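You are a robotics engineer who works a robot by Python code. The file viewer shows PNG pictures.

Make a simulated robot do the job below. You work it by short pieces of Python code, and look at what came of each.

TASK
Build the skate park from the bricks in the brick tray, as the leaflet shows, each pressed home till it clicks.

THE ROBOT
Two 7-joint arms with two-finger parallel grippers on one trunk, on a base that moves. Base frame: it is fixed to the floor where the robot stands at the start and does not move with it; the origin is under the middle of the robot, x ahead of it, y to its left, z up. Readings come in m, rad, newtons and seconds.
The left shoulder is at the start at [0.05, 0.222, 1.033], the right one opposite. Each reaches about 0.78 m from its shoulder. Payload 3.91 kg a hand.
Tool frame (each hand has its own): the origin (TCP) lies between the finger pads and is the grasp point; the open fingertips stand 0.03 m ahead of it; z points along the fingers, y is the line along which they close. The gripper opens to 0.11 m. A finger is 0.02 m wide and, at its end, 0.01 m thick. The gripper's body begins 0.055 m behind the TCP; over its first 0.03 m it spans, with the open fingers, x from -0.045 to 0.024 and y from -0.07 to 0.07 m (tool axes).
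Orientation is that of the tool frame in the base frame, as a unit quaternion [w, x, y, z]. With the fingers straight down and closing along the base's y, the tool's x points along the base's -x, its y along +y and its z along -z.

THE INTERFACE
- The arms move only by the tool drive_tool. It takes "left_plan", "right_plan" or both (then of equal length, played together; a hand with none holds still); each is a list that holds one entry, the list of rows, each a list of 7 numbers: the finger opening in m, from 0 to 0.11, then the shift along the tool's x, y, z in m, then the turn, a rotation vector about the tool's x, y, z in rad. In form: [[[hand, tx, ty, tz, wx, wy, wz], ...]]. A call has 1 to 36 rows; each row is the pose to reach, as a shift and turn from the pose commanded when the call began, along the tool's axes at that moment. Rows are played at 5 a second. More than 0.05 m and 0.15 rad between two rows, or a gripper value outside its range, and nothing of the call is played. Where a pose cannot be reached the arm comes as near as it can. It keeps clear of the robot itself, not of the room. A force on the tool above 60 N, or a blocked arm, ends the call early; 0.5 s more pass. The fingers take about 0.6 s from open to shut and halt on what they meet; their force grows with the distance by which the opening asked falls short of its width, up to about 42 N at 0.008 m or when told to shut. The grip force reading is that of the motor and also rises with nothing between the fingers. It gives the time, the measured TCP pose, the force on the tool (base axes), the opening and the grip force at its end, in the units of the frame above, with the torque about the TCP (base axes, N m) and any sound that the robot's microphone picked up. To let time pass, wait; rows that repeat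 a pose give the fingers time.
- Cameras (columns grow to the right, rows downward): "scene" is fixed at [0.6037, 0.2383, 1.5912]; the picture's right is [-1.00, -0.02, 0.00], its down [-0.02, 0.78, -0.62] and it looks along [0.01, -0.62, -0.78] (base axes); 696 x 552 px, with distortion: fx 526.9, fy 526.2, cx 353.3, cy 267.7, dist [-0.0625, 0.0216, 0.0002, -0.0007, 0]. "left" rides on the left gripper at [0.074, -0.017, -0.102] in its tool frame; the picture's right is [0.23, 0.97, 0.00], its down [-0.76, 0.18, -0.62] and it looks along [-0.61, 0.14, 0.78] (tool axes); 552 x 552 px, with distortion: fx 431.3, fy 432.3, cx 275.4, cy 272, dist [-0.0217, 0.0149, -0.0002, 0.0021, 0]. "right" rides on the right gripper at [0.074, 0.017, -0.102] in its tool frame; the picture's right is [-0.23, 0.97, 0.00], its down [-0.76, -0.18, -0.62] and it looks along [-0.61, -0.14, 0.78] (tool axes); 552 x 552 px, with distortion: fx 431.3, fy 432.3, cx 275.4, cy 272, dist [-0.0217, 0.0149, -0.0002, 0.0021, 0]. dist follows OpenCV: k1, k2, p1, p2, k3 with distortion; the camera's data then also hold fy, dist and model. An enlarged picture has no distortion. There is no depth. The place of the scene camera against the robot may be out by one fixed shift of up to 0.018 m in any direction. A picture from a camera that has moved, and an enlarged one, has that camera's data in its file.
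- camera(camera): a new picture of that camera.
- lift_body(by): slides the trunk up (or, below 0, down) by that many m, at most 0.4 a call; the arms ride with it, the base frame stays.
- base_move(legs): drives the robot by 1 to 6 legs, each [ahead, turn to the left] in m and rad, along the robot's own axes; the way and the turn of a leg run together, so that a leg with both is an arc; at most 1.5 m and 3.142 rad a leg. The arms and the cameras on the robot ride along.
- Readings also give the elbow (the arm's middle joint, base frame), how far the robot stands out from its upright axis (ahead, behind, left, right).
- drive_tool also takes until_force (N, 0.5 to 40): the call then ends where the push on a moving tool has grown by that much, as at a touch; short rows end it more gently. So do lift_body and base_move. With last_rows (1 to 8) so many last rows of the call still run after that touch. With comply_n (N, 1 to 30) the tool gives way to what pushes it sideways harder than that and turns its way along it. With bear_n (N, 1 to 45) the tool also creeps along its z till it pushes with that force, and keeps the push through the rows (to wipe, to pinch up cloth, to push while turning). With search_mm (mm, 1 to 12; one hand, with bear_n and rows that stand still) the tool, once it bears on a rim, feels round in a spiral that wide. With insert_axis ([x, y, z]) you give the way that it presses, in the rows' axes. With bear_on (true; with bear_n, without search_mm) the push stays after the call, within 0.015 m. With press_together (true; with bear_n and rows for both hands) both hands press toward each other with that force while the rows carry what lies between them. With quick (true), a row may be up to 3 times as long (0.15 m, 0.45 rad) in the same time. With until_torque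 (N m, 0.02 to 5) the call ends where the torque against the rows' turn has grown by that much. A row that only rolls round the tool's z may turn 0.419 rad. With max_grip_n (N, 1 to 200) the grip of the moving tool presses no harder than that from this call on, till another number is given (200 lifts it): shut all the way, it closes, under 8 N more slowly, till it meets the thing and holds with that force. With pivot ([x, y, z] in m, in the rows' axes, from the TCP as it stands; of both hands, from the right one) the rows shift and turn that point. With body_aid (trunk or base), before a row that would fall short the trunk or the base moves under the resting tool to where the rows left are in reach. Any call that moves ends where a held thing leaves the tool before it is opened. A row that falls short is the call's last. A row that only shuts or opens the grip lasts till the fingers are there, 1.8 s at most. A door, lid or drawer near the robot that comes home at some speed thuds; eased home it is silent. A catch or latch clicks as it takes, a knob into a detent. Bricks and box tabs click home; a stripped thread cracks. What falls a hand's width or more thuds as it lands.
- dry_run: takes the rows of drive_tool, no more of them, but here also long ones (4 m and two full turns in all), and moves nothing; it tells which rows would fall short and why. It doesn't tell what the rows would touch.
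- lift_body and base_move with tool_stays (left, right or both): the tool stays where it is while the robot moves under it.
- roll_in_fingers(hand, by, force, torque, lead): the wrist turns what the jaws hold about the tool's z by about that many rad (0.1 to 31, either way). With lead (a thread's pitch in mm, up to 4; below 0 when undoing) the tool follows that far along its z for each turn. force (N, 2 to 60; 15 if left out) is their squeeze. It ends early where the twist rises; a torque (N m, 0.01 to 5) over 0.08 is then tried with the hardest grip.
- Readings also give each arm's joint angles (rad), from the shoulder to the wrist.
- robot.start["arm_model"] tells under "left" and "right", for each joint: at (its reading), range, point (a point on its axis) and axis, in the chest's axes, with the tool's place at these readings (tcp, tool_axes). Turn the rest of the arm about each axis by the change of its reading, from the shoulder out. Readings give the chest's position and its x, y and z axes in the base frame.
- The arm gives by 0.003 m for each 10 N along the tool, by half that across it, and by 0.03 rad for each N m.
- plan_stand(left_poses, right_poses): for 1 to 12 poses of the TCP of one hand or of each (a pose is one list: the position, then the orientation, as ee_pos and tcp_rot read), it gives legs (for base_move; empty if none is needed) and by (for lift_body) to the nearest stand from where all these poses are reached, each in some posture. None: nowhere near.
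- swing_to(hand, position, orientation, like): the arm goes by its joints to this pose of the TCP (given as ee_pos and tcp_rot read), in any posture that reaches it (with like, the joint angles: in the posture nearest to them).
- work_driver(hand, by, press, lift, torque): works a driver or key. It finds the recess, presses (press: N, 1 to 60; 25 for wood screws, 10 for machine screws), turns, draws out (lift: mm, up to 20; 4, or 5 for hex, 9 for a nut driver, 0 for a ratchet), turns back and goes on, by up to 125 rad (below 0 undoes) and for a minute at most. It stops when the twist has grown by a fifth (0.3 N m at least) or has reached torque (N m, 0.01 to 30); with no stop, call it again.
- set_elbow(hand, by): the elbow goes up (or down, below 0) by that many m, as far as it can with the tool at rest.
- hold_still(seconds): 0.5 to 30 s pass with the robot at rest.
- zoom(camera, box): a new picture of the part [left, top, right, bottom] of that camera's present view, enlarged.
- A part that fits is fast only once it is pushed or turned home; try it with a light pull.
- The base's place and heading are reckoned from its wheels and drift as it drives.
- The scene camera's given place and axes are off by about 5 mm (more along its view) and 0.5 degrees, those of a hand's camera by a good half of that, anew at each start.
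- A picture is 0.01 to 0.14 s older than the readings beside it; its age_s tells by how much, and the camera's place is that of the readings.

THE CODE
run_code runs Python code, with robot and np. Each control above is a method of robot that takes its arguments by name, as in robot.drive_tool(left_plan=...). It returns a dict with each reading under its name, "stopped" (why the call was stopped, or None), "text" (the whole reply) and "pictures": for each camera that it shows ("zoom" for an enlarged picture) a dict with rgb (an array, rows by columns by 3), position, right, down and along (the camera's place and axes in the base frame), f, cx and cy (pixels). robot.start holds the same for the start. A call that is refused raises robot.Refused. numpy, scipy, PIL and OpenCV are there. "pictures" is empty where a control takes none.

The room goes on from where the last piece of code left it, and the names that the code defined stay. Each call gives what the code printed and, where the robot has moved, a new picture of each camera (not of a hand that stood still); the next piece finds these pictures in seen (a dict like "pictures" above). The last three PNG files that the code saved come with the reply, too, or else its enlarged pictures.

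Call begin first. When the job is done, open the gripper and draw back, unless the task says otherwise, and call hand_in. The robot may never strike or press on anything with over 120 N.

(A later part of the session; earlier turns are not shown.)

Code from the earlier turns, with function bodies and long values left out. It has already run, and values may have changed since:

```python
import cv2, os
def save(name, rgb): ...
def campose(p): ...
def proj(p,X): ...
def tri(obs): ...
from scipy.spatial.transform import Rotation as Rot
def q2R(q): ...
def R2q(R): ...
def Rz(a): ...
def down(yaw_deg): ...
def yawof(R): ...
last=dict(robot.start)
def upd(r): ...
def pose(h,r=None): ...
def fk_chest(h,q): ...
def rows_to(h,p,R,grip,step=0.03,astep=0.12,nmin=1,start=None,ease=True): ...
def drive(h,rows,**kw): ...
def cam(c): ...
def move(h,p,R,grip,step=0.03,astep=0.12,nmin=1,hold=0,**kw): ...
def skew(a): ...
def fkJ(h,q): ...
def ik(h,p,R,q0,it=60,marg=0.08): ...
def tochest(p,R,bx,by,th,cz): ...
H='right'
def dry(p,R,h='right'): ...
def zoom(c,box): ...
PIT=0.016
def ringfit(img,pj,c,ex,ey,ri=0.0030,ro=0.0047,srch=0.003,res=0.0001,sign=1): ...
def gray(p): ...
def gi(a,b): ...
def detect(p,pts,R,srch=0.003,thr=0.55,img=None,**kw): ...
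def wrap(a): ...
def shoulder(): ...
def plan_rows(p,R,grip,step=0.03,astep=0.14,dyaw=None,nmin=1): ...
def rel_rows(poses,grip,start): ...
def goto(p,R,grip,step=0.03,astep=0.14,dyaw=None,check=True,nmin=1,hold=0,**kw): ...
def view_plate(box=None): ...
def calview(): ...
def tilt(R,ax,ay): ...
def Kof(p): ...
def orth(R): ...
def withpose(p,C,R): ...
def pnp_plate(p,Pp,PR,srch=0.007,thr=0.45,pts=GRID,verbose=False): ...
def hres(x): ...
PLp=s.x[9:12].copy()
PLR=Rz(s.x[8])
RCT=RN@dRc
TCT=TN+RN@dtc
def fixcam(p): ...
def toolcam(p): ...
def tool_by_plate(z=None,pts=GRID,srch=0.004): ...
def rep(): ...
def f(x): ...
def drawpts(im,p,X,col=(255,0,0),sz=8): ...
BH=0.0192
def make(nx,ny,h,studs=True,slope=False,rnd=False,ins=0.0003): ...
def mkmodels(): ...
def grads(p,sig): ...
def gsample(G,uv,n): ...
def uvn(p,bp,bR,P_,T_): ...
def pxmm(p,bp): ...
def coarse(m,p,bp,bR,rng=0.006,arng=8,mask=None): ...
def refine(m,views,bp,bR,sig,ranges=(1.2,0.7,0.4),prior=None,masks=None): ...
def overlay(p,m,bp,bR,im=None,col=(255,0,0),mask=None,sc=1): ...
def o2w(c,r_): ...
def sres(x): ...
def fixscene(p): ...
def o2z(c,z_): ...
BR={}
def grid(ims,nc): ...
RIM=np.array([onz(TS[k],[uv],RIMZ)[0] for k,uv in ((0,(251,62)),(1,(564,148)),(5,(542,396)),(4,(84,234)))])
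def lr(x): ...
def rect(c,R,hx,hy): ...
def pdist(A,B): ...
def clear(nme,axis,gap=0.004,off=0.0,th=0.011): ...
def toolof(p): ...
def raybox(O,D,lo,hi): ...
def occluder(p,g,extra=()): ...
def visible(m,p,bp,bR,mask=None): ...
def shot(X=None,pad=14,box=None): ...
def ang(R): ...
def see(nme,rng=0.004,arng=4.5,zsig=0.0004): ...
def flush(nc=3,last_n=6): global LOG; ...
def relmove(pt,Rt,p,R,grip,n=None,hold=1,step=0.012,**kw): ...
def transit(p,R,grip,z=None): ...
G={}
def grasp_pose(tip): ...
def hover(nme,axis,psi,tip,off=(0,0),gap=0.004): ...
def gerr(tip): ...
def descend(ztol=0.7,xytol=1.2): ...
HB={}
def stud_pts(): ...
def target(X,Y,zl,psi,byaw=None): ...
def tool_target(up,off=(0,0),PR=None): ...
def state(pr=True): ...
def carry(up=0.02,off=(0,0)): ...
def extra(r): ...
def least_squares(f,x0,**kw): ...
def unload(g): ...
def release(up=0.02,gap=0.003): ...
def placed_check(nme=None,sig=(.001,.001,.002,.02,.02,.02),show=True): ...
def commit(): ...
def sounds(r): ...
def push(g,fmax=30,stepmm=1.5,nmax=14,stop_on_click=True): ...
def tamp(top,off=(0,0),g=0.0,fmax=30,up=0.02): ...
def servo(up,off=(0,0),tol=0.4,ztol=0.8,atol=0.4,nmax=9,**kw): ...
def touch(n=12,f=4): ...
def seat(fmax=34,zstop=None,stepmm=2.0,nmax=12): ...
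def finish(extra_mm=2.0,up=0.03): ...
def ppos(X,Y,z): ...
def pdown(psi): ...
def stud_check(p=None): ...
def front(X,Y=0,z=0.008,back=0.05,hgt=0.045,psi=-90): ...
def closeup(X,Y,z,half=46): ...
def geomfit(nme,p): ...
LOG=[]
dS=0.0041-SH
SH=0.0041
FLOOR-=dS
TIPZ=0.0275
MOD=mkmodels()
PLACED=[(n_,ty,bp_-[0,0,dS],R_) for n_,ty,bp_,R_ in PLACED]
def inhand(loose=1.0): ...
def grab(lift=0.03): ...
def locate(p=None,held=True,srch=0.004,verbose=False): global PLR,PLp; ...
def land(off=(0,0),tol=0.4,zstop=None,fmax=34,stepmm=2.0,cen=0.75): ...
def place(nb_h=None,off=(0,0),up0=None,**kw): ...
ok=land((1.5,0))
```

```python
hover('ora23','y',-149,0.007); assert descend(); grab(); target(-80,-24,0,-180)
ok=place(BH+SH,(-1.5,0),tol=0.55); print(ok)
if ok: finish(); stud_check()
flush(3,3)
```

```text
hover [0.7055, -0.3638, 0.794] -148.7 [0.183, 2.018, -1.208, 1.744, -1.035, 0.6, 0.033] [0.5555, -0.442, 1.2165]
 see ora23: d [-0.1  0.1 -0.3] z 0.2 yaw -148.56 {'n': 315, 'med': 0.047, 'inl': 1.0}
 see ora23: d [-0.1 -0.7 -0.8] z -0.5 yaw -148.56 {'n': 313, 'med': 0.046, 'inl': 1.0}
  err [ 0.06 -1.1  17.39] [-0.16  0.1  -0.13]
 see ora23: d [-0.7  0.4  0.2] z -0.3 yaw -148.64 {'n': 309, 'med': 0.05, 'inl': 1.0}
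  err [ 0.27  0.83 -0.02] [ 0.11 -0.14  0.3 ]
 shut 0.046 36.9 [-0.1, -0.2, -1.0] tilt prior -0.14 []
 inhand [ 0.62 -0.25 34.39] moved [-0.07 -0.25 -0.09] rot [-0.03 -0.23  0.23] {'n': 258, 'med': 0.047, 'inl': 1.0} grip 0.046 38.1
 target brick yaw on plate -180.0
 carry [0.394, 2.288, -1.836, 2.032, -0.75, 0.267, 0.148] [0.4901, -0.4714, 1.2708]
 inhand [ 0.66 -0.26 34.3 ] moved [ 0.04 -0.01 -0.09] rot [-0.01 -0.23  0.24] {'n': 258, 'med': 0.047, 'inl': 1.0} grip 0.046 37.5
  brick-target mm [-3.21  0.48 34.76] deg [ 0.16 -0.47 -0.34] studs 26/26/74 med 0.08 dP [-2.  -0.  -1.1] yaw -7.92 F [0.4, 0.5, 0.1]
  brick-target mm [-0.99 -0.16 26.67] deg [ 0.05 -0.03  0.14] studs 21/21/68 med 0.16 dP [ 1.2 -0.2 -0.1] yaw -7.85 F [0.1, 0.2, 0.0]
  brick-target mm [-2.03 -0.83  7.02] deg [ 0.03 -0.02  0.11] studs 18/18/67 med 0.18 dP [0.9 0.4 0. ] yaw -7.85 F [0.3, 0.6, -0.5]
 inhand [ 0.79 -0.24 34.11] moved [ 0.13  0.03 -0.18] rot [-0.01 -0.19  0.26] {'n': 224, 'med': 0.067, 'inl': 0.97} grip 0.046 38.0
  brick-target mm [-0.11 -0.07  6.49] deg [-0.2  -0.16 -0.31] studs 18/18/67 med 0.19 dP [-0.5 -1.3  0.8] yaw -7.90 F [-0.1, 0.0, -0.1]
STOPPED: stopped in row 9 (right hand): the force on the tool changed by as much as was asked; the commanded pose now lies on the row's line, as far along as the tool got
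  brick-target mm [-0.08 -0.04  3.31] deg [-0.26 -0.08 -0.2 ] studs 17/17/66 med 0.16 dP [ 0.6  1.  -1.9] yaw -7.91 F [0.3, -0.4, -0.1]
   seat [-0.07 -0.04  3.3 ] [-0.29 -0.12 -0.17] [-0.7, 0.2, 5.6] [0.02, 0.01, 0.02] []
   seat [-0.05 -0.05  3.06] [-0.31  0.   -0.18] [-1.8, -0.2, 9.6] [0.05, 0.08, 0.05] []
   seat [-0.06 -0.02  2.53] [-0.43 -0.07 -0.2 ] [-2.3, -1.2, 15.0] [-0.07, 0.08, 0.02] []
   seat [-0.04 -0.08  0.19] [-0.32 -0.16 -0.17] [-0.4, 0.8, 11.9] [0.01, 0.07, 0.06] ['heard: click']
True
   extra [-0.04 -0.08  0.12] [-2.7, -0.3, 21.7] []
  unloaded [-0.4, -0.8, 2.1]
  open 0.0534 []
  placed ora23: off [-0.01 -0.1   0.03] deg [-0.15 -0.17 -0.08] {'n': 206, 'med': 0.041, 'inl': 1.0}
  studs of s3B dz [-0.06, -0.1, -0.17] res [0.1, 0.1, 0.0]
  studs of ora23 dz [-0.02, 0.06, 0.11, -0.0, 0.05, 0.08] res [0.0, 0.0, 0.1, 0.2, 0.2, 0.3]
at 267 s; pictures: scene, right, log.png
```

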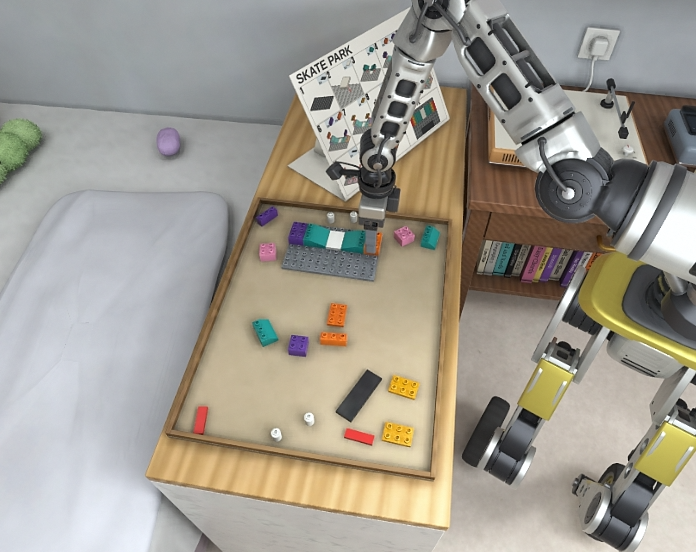

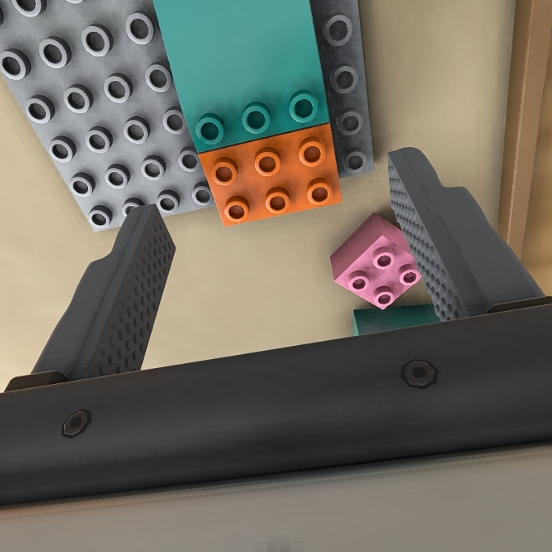

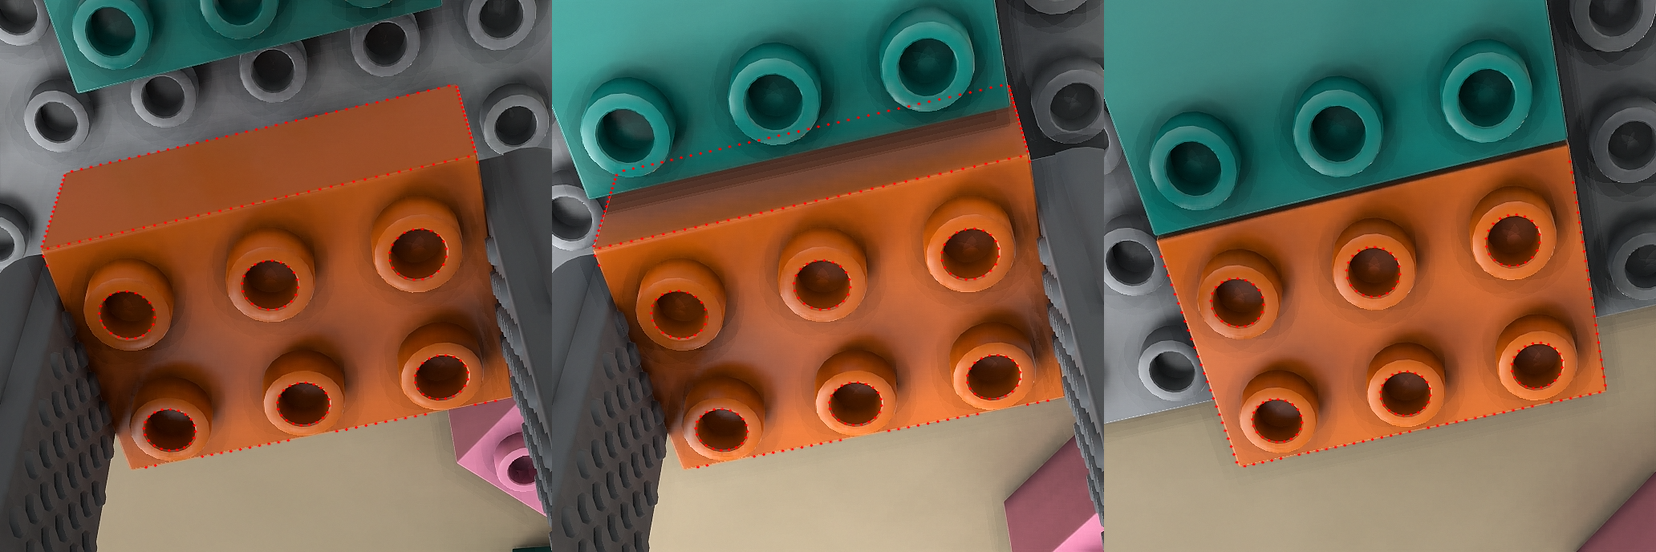

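```python
def tryp(pts,dy=None):
    """dry run along a chain of (x,y,z,yaw) with unwrapped yaws"""
    p0,R0=pose(H); y=yawof(R0); y=y-360 if y>60 else y; ps=[];p=p0
    for q in pts:
        n=int(max(1,np.ceil(np.linalg.norm(np.array(q[:3])-p)/0.08),np.ceil(abs(q[3]-y)/40)))
        ps+=[(p+(np.array(q[:3])-p)*t,down(y+(q[3]-y)*t)) for t in np.arange(1,n+1)/n]; p=np.array(q[:3]);y=q[3]
    return robot.dry_run(right_plan=[rel_rows(ps,0.05,(p0,R0))])['text'][:260]
print(yawof(pose(H)[1]))
print('B -16',tryp([(0.6,-0.49,0.865,-188),(0.4656,-0.514,0.865,-16),(0.4656,-0.514,0.765,-16)]))
print('B -376',tryp([(0.6,-0.49,0.865,-188),(0.4656,-0.514,0.865,-376),(0.4656,-0.514,0.765,-376)]))
print('B -196',tryp([(0.6,-0.49,0.865,-188),(0.4656,-0.514,0.865,-196),(0.4656,-0.514,0.765,-196)]))
print('A 29',tryp([(0.6,-0.49,0.865,-188),(0.785,-0.269,0.865,29),(0.785,-0.269,0.765,29)]))
print('A -331',tryp([(0.6,-0.49,0.865,-188),(0.785,-0.269,0.865,-331),(0.785,-0.269,0.765,-331)]))
print('A -150 ->0',tryp([(0.6,-0.49,0.865,-188),(0.785,-0.269,0.865,-150),(0.605,-0.49,0.865,-8),(0.605,-0.49,0.79,-8)]))
```

```text
171.9761111589391
B -16 right hand would fall short: row 6 (row 6: joint 2, 7 at its end (1 is at the shoulder); short by 0.028 m and 0.611 rad; another posture of the arm reaches the last pose; with body_aid the robot looks for a place from which the rows are in reach)
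B -376 every row is in reach
B -196 every row is in reach
A 29 every row is in reach
A -331 every row is in reach
A -150 ->0 every row is in reach
at 267 s; pictures: scene
```

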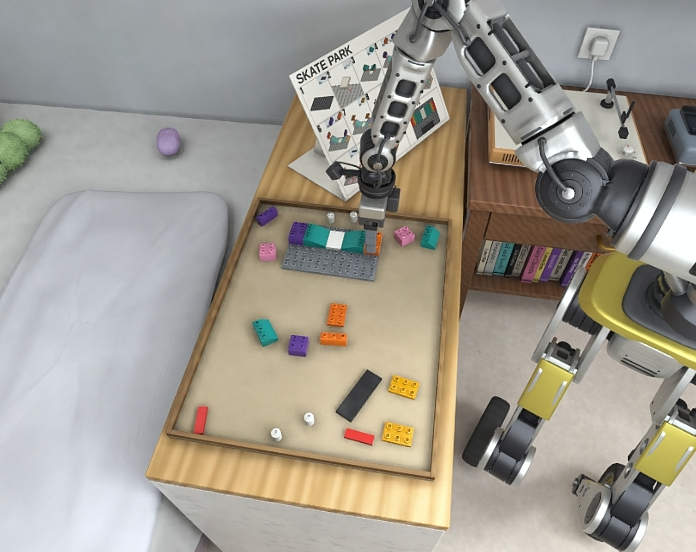

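```python
hover('s2B','y',-196,0.0055,off=(-0.001,0)); assert descend(); grab(); target(64,-24,BH,-180,180)
ok=place(tol=0.55); print(ok)
if ok: finish(); stud_check()
flush(3,3)
```

```text
hover [0.4673, -0.5135, 0.7945] 163.9 [0.518, 2.358, -2.251, 2.238, 0.408, -0.005, -1.133] [0.4548, -0.4967, 1.2712]
 see s2B: d [ 0.8 -1.8 -1.1] z -0.6 yaw 164.1 {'n': 306, 'med': 0.05, 'inl': 0.88}
 see s2B: d [-1.   0.8  0. ] z -0.5 yaw 163.97 {'n': 306, 'med': 0.091, 'inl': 0.8}
  err [-0.48  0.45 17.36] [-0.27  0.38 -0.13]
 see s2B: d [-0.2  0.9  1.1] z 0.6 yaw 164.0 {'n': 306, 'med': 0.086, 'inl': 0.8}
  err [ 0.16 -0.09 -0.01] [-0.08 -0.34 -0.14]
 shut 0.0465 38.0 [0.0, -0.9, 0.4] tilt prior -0.34 []
 inhand [-0.76 -0.23 33.  ] moved [-0.22 -0.23  0.01] rot [-0.05 -0.53  0.02] {'n': 248, 'med': 0.087, 'inl': 0.83} grip 0.0465 37.9
 target brick yaw on plate -180.0
 carry [-0.386, 2.059, -1.374, 1.408, 0.358, 0.648, -0.599] [0.5831, -0.3887, 1.2171]
 inhand [-0.77 -0.25 33.11] moved [-0.   -0.02  0.11] rot [-0.03 -0.45 -0.  ] {'n': 245, 'med': 0.065, 'inl': 0.9} grip 0.0465 38.2
  brick-target mm [-0.69 -1.55 19.6 ] deg [-0.06  0.01 -0.02] studs 20/20/20 med 0.12 dP [-0.  -0.3  0.5] yaw -7.97 F [0.1, 0.6, 0.1]
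  brick-target mm [0.14 0.65 5.84] deg [-0.08 -0.06  0.02] studs 18/18/18 med 0.16 dP [ 0.7  0.4 -1.2] yaw -8.02 F [-0.2, -0.1, 0.1]
  brick-target mm [0.13 0.68 6.  ] deg [-0.07 -0.05  0.01] studs 17/17/17 med 0.19 dP [-0.  0. -0.] yaw -8.01 F [-0.2, 0.7, 0.8]
  brick-target mm [0.14 0.67 6.01] deg [-0.06 -0.05  0.01] studs 17/17/17 med 0.18 dP [0.1 0.  0.1] yaw -8.01 F [0.1, 0.6, 0.0]
  brick-target mm [-0.77 -0.51  5.83] deg [-0.1  -0.02 -0.  ] studs 18/18/18 med 0.17 dP [ 0.4 -0.6  1.6] yaw -7.95 F [0.4, -0.2, 0.3]
  brick-target mm [ 0.63 -0.29  4.82] deg [-0.08 -0.04  0.01] studs 17/17/17 med 0.18 dP [-0.   0.4 -1.2] yaw -7.97 F [0.1, -1.5, -0.4]
  brick-target mm [-0.4  -0.43  5.69] deg [-0.03 -0.04 -0.  ] studs 18/18/18 med 0.19 dP [-2.1  0.1  0.3] yaw -7.96 F [-0.9, -0.5, -1.0]
STOPPED: stopped in row 7 (right hand): the force on the tool changed by as much as was asked; the commanded pose now lies on the row's line, as far along as the tool got
  brick-target mm [-0.25 -0.01  3.11] deg [-0.07 -0.05  0.07] studs 18/18/18 med 0.17 dP [ 2.2  0.1 -1. ] yaw -8.16 F [0.0, 0.0, 0.4]
   seat [-0.26 -0.01  3.08] [-0.06 -0.05  0.06] [0.8, -0.3, 2.9] [-0.03, 0.02, -0.02] []
   seat [-0.24 -0.01  2.98] [-0.07 -0.09  0.07] [-0.3, 0.0, 6.5] [0.02, 0.02, 0.0] []
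   seat [-0.22 -0.02  2.75] [0.01 0.08 0.08] [-2.3, 1.4, 10.9] [0.08, 0.11, 0.01] []
   seat [-0.23 -0.01  2.41] [-0.13 -0.12  0.08] [-2.6, 0.7, 14.3] [0.05, 0.08, -0.04] []
   seat [-0.24  0.01 -0.21] [-0.01 -0.18  0.07] [-1.1, 1.4, 14.2] [0.03, 0.07, -0.07] ['heard: click']
True
   extra [-0.21  0.01 -0.22] [-2.8, 0.0, 19.0] []
  unloaded [-0.1, 0.1, 2.4]
  open 0.0533 []
  placed s2B: off [-0.07 -0.21  0.47] deg [-0.24  0.43  0.14] {'n': 263, 'med': 0.044, 'inl': 0.93}
  studs of pur23 dz [-0.11, -0.35, -0.47] res [0.1, 0.0, 0.3]
  studs of s2B dz [0.1, 0.07, 0.03] res [0.0, 0.1, 0.2]
at 300 s; pictures: scene, right, log.png
```

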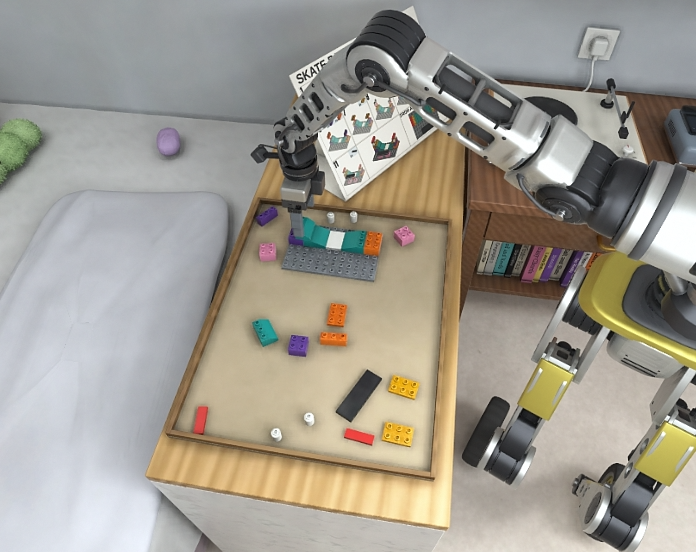

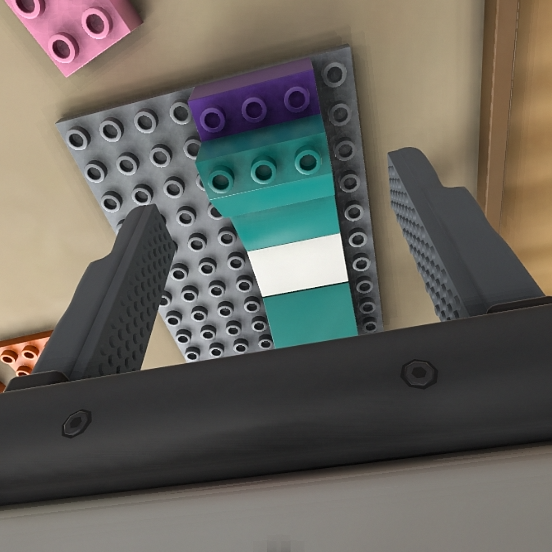

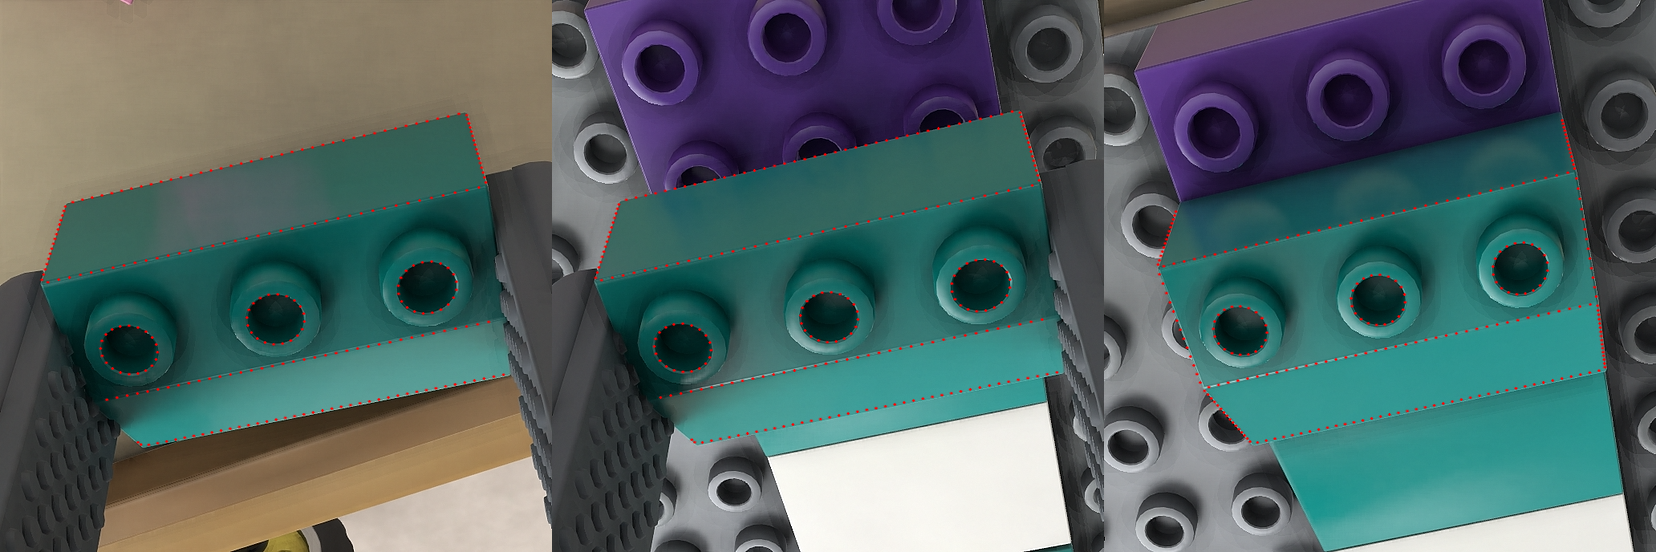

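```python
_goto=goto
def goto(p,R,grip,dyaw=None,**kw):
    try: return _goto(p,R,grip,dyaw=dyaw,**kw)
    except RuntimeError as ex:
        if dyaw is not None: raise
        d=wrap(yawof(R)-yawof(pose(H)[1])); errs=[str(ex)[:200]]
        for dd in sorted([d,d-360,d+360],key=abs)[:2]:
            try: return _goto(p,R,grip,dyaw=dd,**kw)
            except RuntimeError as e2: errs.append(str(e2)[:200])
        raise RuntimeError(' | '.join(errs))
hover('s2A','y',29.5,0.0055,off=(-0.001,0)); assert descend(); grab(); target(-64,-24,BH,-180,0)
ok=place(tol=0.55); print(ok)
if ok: finish(); stud_check()
flush(3,3)
```

```text
hover [0.7875, -0.2712, 0.792] 29.5 [-0.983, 2.358, -0.616, 1.372, 0.281, 0.625, 2.484] [0.6044, -0.2485, 1.2036]
 see s2A: d [-1.4  0.6 -1. ] z -0.5 yaw -150.26 {'n': 273, 'med': 0.044, 'inl': 0.97}
 see s2A: d [-0.4 -1.1  0.9] z 0.4 yaw -150.25 {'n': 268, 'med': 0.051, 'inl': 0.98}
  err [-0.04  0.94 17.89] [ 0.09  0.11 -0.08]
 see s2A: d [-0.6 -0.2 -0.5] z -0.1 yaw -150.16 {'n': 266, 'med': 0.051, 'inl': 0.98}
  err [-0.17 -1.81  0.92] [-0.    0.13 -0.13]
 see s2A: d [1.6 2.  0.7] z 0.6 yaw -150.14 {'n': 264, 'med': 0.05, 'inl': 1.0}
  err [-0.51  0.94  0.73] [-0.22  0.07  0.25]
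 see s2A: d [-0.2 -0.7 -1. ] z -0.4 yaw -150.02 {'n': 268, 'med': 0.053, 'inl': 0.99}
  err [ 0.86 -1.15 -0.57] [-0.28  0.02  0.14]
 shut 0.0463 38.4 [0.6, 0.1, 0.1] tilt prior 0.02 []
 inhand [ 2.57 -0.19 32.8 ] moved [ 0.19 -0.19  0.38] rot [-0.    0.01  0.22] {'n': 222, 'med': 0.045, 'inl': 1.0} grip 0.0463 37.5
 target brick yaw on plate 0.0
 carry [0.457, 2.292, -1.82, 1.97, -0.82, 0.367, 0.201] [0.4827, -0.4851, 1.2634]
 inhand [ 2.57 -0.31 32.85] moved [ 0.01 -0.13  0.04] rot [-0.   -0.    0.17] {'n': 221, 'med': 0.064, 'inl': 0.86} grip 0.0463 37.8
  brick-target mm [-0.19 -2.4  21.33] deg [-0.11 -0.13  0.32] studs 21/21/54 med 0.15 dP [-0.4 -1.   0.3] yaw -7.93 F [0.4, 0.0, -0.4]
  brick-target mm [ 0.81 -0.59  6.49] deg [-0.15  0.09  0.03] studs 17/17/50 med 0.16 dP [-0.5  1.8 -0.5] yaw -7.94 F [-1.1, 0.3, 0.2]
  brick-target mm [0.6  0.37 6.56] deg [-0.18  0.07  0.02] studs 17/17/50 med 0.14 dP [ 0.2 -0.6 -0.2] yaw -7.95 F [0.0, -0.4, 0.1]
  brick-target mm [0.02 0.43 5.48] deg [-0.18  0.18  0.02] studs 19/19/52 med 0.15 dP [-1.2  0.3  0.7] yaw -7.95 F [0.4, -0.1, 0.4]
STOPPED: stopped in row 6 (right hand): the force on the tool changed by as much as was asked; the commanded pose now lies on the row's line, as far along as the tool got
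  brick-target mm [-0.22  0.07  2.95] deg [-0.14  0.08 -0.01] studs 16/16/50 med 0.13 dP [1.1 0.3 0.4] yaw -8.04 F [-0.1, 1.3, 0.9]
   seat [-0.23  0.09  2.91] [-0.24 -0.   -0.05] [-0.9, -1.6, 5.0] [-0.04, 0.05, -0.06] []
   seat [-0.22  0.06  2.68] [-0.17 -0.06 -0.03] [0.1, 0.5, 9.7] [0.01, -0.04, -0.02] []
   seat [-0.22  0.08  2.49] [-0.3  -0.17 -0.06] [-0.2, -0.6, 15.4] [-0.01, 0.01, -0.06] []
   seat [-0.2   0.08 -0.3 ] [-0.19 -0.06 -0.03] [0.8, 1.2, 13.8] [0.03, 0.02, -0.05] ['heard: click']
True
   extra [-0.2   0.08 -0.31] [-3.1, 0.8, 17.9] []
  unloaded [-0.1, -0.2, -0.5]
  open 0.0534 []
  placed s2A: off [ 0.11 -0.23  0.37] deg [-0.33 -0.    0.04] {'n': 237, 'med': 0.06, 'inl': 0.81}
  studs of s2A dz [0.02, 0.01, -0.04] res [0.1, 0.1, 0.1]
at 336 s; pictures: scene, right, log.png
```

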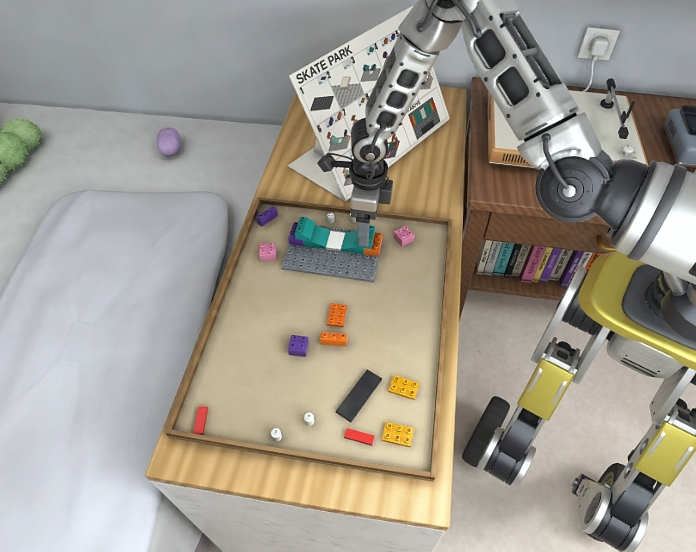

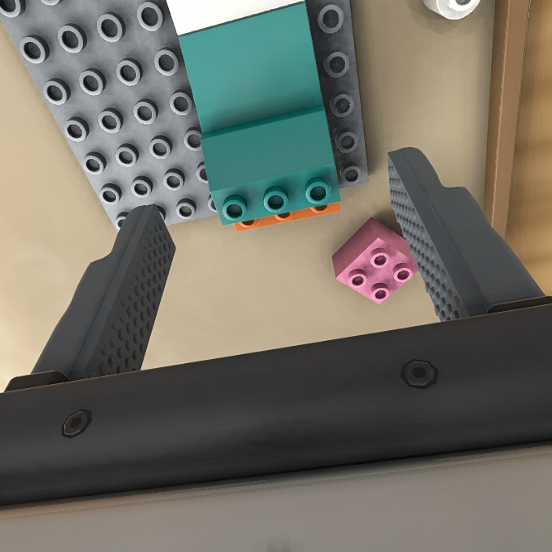

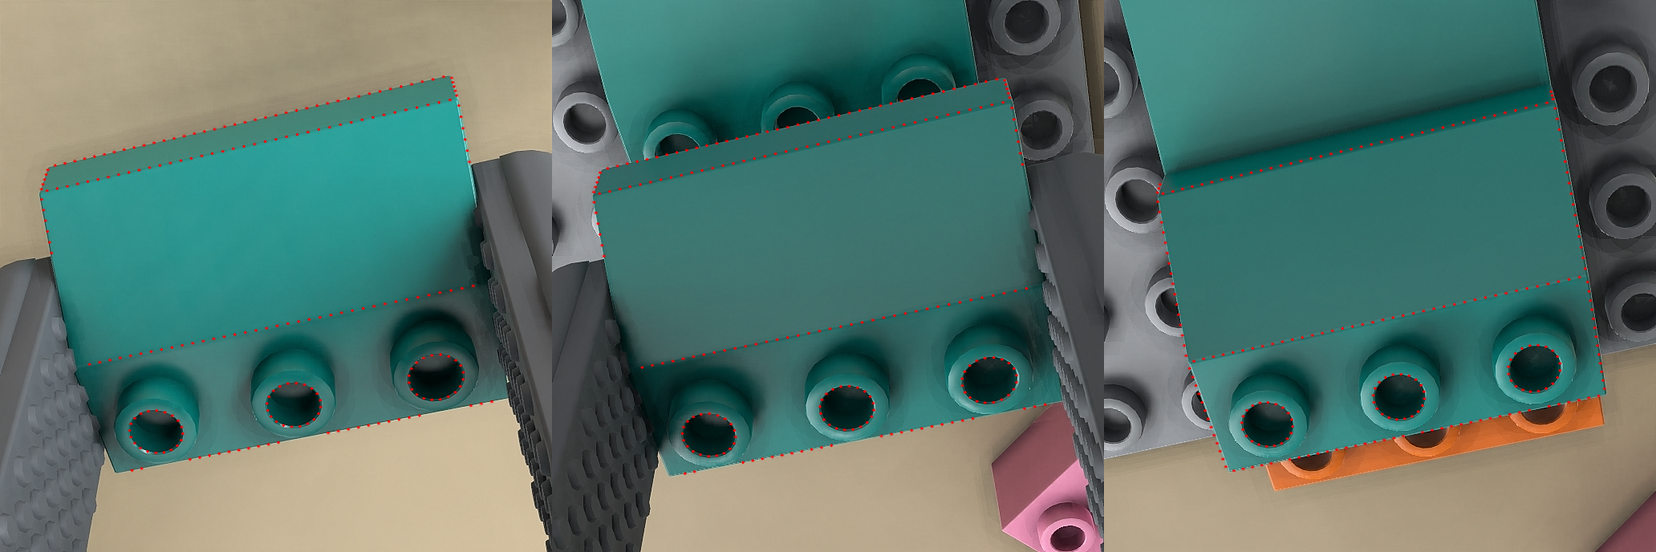

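```python
def occluder(p,g,extra=()):
    pt,Rt=toolof(p); C=np.array(p['position'])
    def f(X):
        O=(X-pt)@Rt; D=TCT-O; o=np.zeros(len(O),bool)
        for sg in(-1,1):
            for (z0_,z1_,th,x0_,x1_) in ((-0.005,TIPZ+0.0005,0.0115,-0.0105,0.0118),(-0.06,0.001,0.019,-0.014,0.0145)):
                ys=sorted([sg*(g/2-0.0008),sg*(g/2+th)])
                o|=raybox(O,D,np.array([x0_,ys[0],z0_]),np.array([x1_,ys[1],z1_]))
        Y=(O-TCT)@RCT; u=431.3*Y[:,0]/Y[:,2]+275.4; v=432*Y[:,1]/Y[:,2]+272
        o|=v>385-u*0.16
        for m,bp,bR in extra:
            O2=(X-bp)@bR; D2=(C-X)@bR; hx,hy=m['nx']*PIT/2,m['ny']*PIT/2
            o|=raybox(O2,D2,np.array([-hx,-hy,0.0003]),np.array([hx,hy,m['h']+(SH-0.001 if len(m['studs']) else -0.0003)]))
        return o
    return f
def hoverx(nme,axis,psi,tip,toolx,**kw):
    b=BR[nme]; da=0 if axis=='y' else 90
    if abs(wrap(ang(b['R'])+da-psi))>90: da+=180
    R0=down(0).T@Rz(np.radians(-da)); off=-(R0.T@[toolx,0,0])[:2]
    hover(nme,axis,psi,tip,off=tuple(off),**kw)
hoverx('ora13','y',-92.6,0.006,-0.0045); assert descend(xytol=1.0); grab(); target(88,-24,BH,-180)
flush(3,3)
```

```text
hover [0.6563, -0.2539, 0.7952] -92.6 [0.115, 1.927, -0.881, 1.983, -1.48, 0.75, -0.311] [0.5689, -0.4351, 1.1955]
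 see ora13: d [-0.9  0.5  0.1] z 0.6 yaw 87.46 {'n': 233, 'med': 0.055, 'inl': 1.0}
 see ora13: d [ 0.2 -0.5 -1.1] z -0.6 yaw 87.46 {'n': 226, 'med': 0.065, 'inl': 1.0}
  err [-0.28 -0.74 18.53] [ 0.43  0.26 -0.08]
 see ora13: d [ 0.7  1.1 -0.5] z -1.0 yaw 87.44 {'n': 221, 'med': 0.068, 'inl': 1.0}
  err [ 0.57  0.07 -0.65] [ 0.04 -0.08 -0.08]
 shut 0.0465 37.8 [0.0, 0.3, -1.2] tilt prior -0.08 []
 inhand [-3.91 -0.34 33.27] moved [-0.43 -0.34  0.42] rot [ 0.   -0.07 -0.06] {'n': 161, 'med': 0.044, 'inl': 1.0} grip 0.0465 37.5
 target brick yaw on plate 0.0
at 347 s; pictures: scene, right, log.png
```

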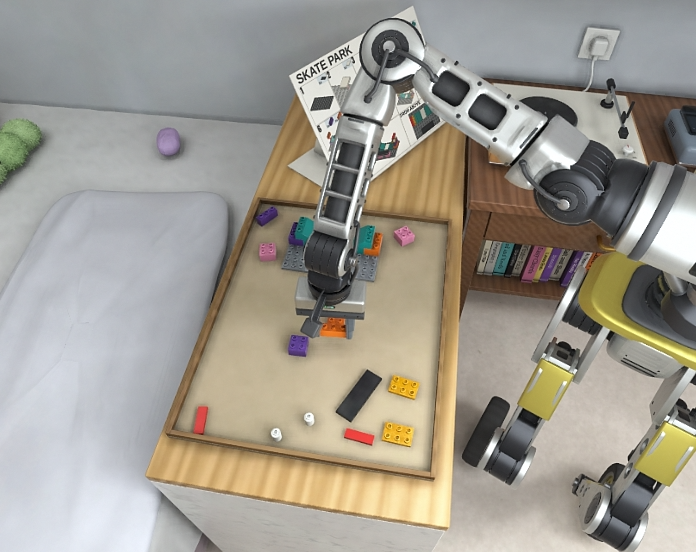

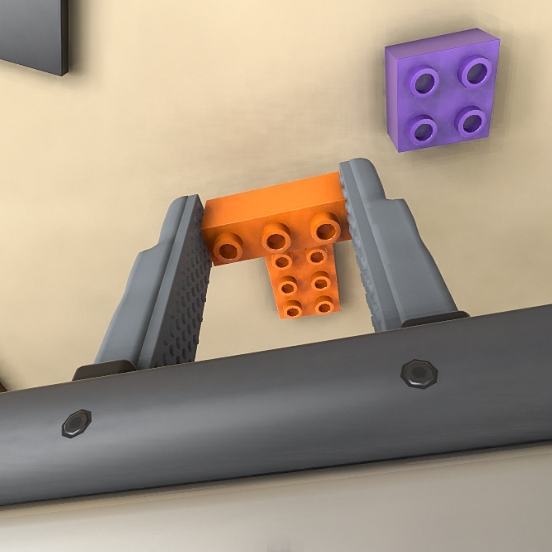

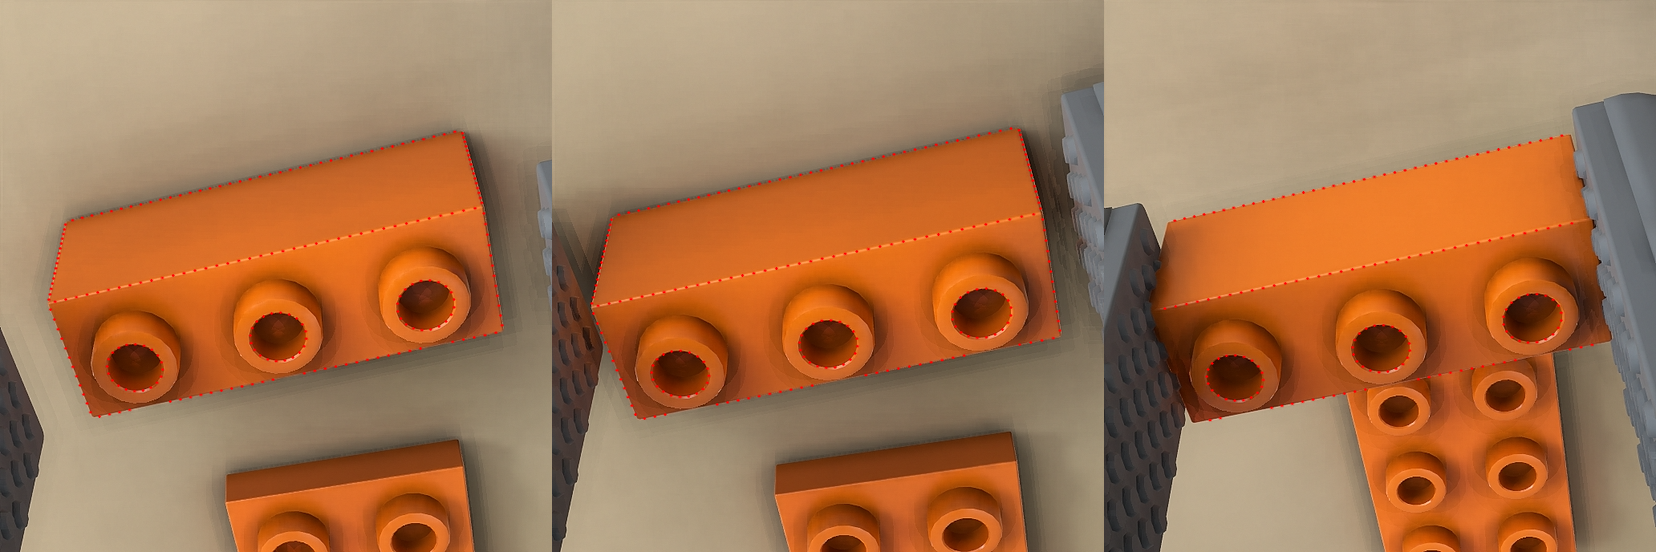

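```python
ok=place(BH+SH,(1.5,0),tol=0.55,fmax=25,stepmm=1.5); print(ok)
if ok: finish(); stud_check()
flush(3,3)
```

```text
carry [0.401, 1.993, -1.567, 1.257, -0.576, 0.822, 0.01] [0.5422, -0.4673, 1.2015]
 inhand [-3.75 -0.34 32.98] moved [ 0.16  0.   -0.29] rot [ 0.01 -0.1  -0.1 ] {'n': 161, 'med': 0.047, 'inl': 0.99} grip 0.0465 37.3
  brick-target mm [ 3.59  1.14 36.15] deg [-0.47  0.09  0.29] studs 17/17/17 med 0.11 dP [-0.5  0.3  0.4] yaw -8.23 F [-0.2, -0.1, 0.5]
  brick-target mm [ 2.51 -0.18 26.2 ] deg [ 0.26 -0.32 -0.17] studs 11/11/11 med 0.06 dP [ 0.7 -0.7 -1.2] yaw -8.16 F [1.1, 0.8, -0.7]
  brick-target mm [ 1.38 -0.45 26.18] deg [ 0.14  0.28 -0.1 ] studs 14/14/17 med 0.06 dP [0.3 0.5 0.6] yaw -8.16 F [0.1, -0.2, 0.3]
  brick-target mm [1.03 0.11 8.64] deg [ 0.25 -0.18 -0.1 ] studs 8/8/8 med 0.07 dP [-1.5  0.1  0.2] yaw -8.18 F [1.2, 0.1, 0.5]
 inhand [-3.65 -0.32 32.8 ] moved [ 0.1   0.02 -0.18] rot [ 0.01 -0.11 -0.08] {'n': 160, 'med': 0.037, 'inl': 1.0} grip 0.0465 37.7
  brick-target mm [ 0.01 -0.82  6.23] deg [-0.07  0.1   0.2 ] studs 8/8/8 med 0.05 dP [ 1.  -0.3 -0.2] yaw -8.12 F [0.4, -0.4, -0.5]
  brick-target mm [-0.1   0.16  6.07] deg [-0.07  0.11  0.21] studs 8/8/8 med 0.07 dP [-0.1 -0.5  0.2] yaw -8.22 F [0.1, 0.0, 0.3]
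STOPPED: stopped in row 7 (right hand): the force on the tool changed by as much as was asked; the commanded pose now lies on the row's line, as far along as the tool got
  brick-target mm [0.99 0.89 4.02] deg [-0.04  0.08  0.21] studs 6/6/6 med 0.04 dP [-0.   0.6  0.1] yaw -8.20 F [0.0, -0.7, 0.1]
 inhand [-3.62 -0.33 32.73] moved [ 0.03 -0.01 -0.07] rot [ 0.01 -0.11 -0.08] {'n': 160, 'med': 0.042, 'inl': 1.0} grip 0.0465 37.5
  brick-target mm [0.74 1.88 7.01] deg [-0.05  0.11  0.21] studs 7/7/7 med 0.04 dP [-0.2  0.8 -1.2] yaw -8.24 F [0.1, 0.9, 0.4]
  brick-target mm [-0.1  -0.02  5.2 ] deg [-0.03  0.1  -0.31] studs 8/8/8 med 0.03 dP [ 0.1 -0.9  0.7] yaw -8.11 F [0.4, 0.4, 0.5]
STOPPED: stopped in row 6 (right hand): the force on the tool changed by as much as was asked; the commanded pose now lies on the row's line, as far along as the tool got
  brick-target mm [-0.28 -1.18  4.18] deg [-0.06  0.1  -0.27] studs 9/9/9 med 0.07 dP [-1.4 -1.2 -1. ] yaw -8.19 F [0.7, 0.2, 0.7]
 inhand [-3.64 -0.32 32.76] moved [-0.02  0.02  0.03] rot [ 0.   -0.13 -0.06] {'n': 161, 'med': 0.041, 'inl': 1.0} grip 0.0465 37.7
  brick-target mm [-0.37 -1.12  7.1 ] deg [-0.07  0.08 -0.13] studs 8/8/8 med 0.07 dP [-0.3  1.6 -0.8] yaw -8.46 F [-0.1, -0.2, -0.4]
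  brick-target mm [1.31 0.18 5.93] deg [ 0.   -0.3   0.33] studs 7/7/7 med 0.05 dP [-0.1  0.8  0.9] yaw -8.45 F [0.1, -0.3, -0.5]
  brick-target mm [-0.11 -0.55  5.37] deg [-0.02 -0.2   0.23] studs 8/8/8 med 0.07 dP [ 1.  -1.5  1.2] yaw -8.34 F [-0.2, 0.5, 0.9]
STOPPED: stopped in row 7 (right hand): the force on the tool changed by as much as was asked; the commanded pose now lies on the row's line, as far along as the tool got
  brick-target mm [-0.07 -0.05  2.79] deg [ 0.03 -0.15  0.44] studs 8/8/8 med 0.09 dP [-0.7 -1.1 -0.6] yaw -8.60 F [0.4, 0.7, -1.3]
   seat [-0.02 -0.05  2.87] [-0.02 -0.15  0.47] [-0.9, 0.3, 4.3] [0.02, 0.08, 0.0] []
   seat [-0.05 -0.03  2.78] [-0.11 -0.39  0.44] [0.3, -2.1, 5.3] [-0.01, 0.0, 0.02] []
   seat [-0.08  0.01  2.56] [-0.23 -0.29  0.42] [-2.1, -2.3, 6.1] [-0.07, 0.05, -0.01] []
   seat [-0.05 -0.03  1.05] [-0.12 -0.23  0.4 ] [-1.4, 0.1, 6.5] [0.0, 0.05, 0.02] []
   seat [-0.07 -0.04 -0.15] [ 0.07 -0.21  0.37] [-1.2, -0.3, 8.4] [0.11, 0.1, 0.02] ['heard: click']
True
   extra [-0.06 -0.04 -0.14] [-1.7, -0.4, 10.9] []
  unloaded [0.5, -0.5, 2.2]
  open 0.0533 []
  placed ora13: off [ 0.1  -0.26  0.17] deg [-0.37 -0.22  0.56] {'n': 190, 'med': 0.04, 'inl': 1.0}
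  studs of s2B dz [0.11, 0.03, -0.02] res [0.0, 0.1, 0.2]
  studs of ora13 dz [-0.27, -0.09, 0.1] res [0.0, 0.1, 0.2]
at 379 s; pictures: scene, right, log.png
```

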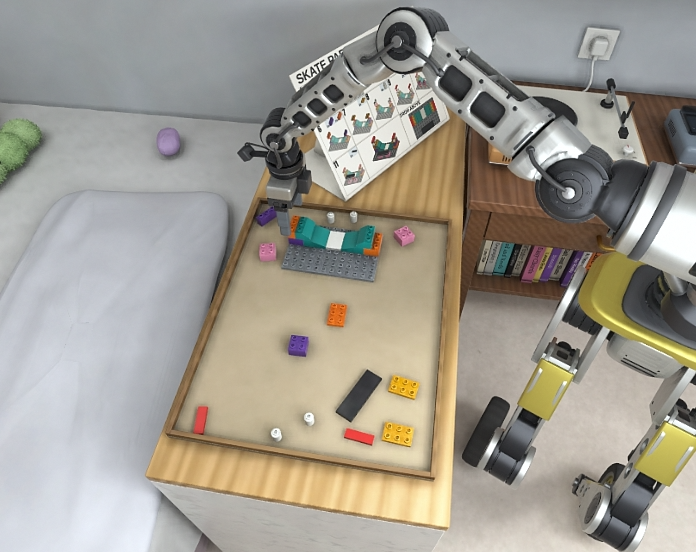

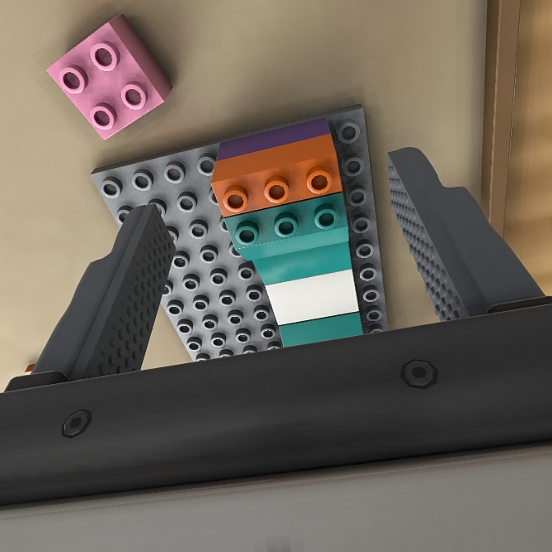

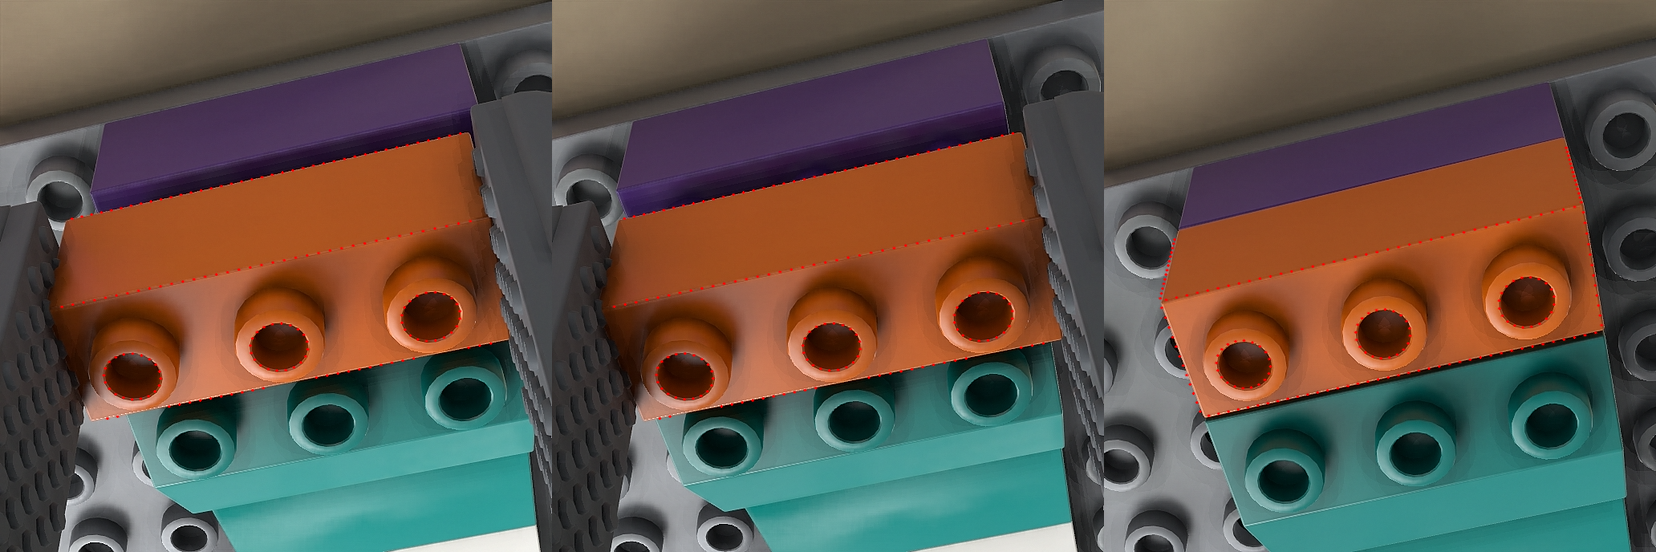

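```python
goto([0.74,-0.47,0.90],down(-188),0.078)
r=upd(robot.lift_body(by=-0.05)); print(r['stopped'],r['right_ee_pos'],r['chest position'])
hover('pur13','y',-41.5,0.007)
p=shot(box=[110,20,440,350]); p=withpose(p,*campose(G['pic'])); PRIM=p
im=p['rgb'].copy()
for a,b in ((0,1),(0,3)):
    X=np.linspace(RIM[a],RIM[a]+(RIM[b]-RIM[a])*0.3,30); drawpts(im,p,X,sz=3); X[:,2]=FLOOR; drawpts(im,p,X,(0,0,255),3)
save('a.png',cv2.resize(im,None,fx=2,fy=2,interpolation=cv2.INTER_CUBIC)); LOG=[]
```

```text
None [0.739, -0.4729, 0.8508] [0.1093, -0.2162, 1.0539]
 hover [0.8228, -0.5647, 0.7946] -41.5 [0.937, 1.745, -1.838, 0.585, -0.728, 1.215, -2.726] [0.5642, -0.4646, 1.0694]
 see pur13: d [ 0.8 -0.4 -0.8] z -0.3 yaw 138.79 {'n': 233, 'med': 0.045, 'inl': 1.0}
at 388 s; pictures: scene, right, left, a.png
```

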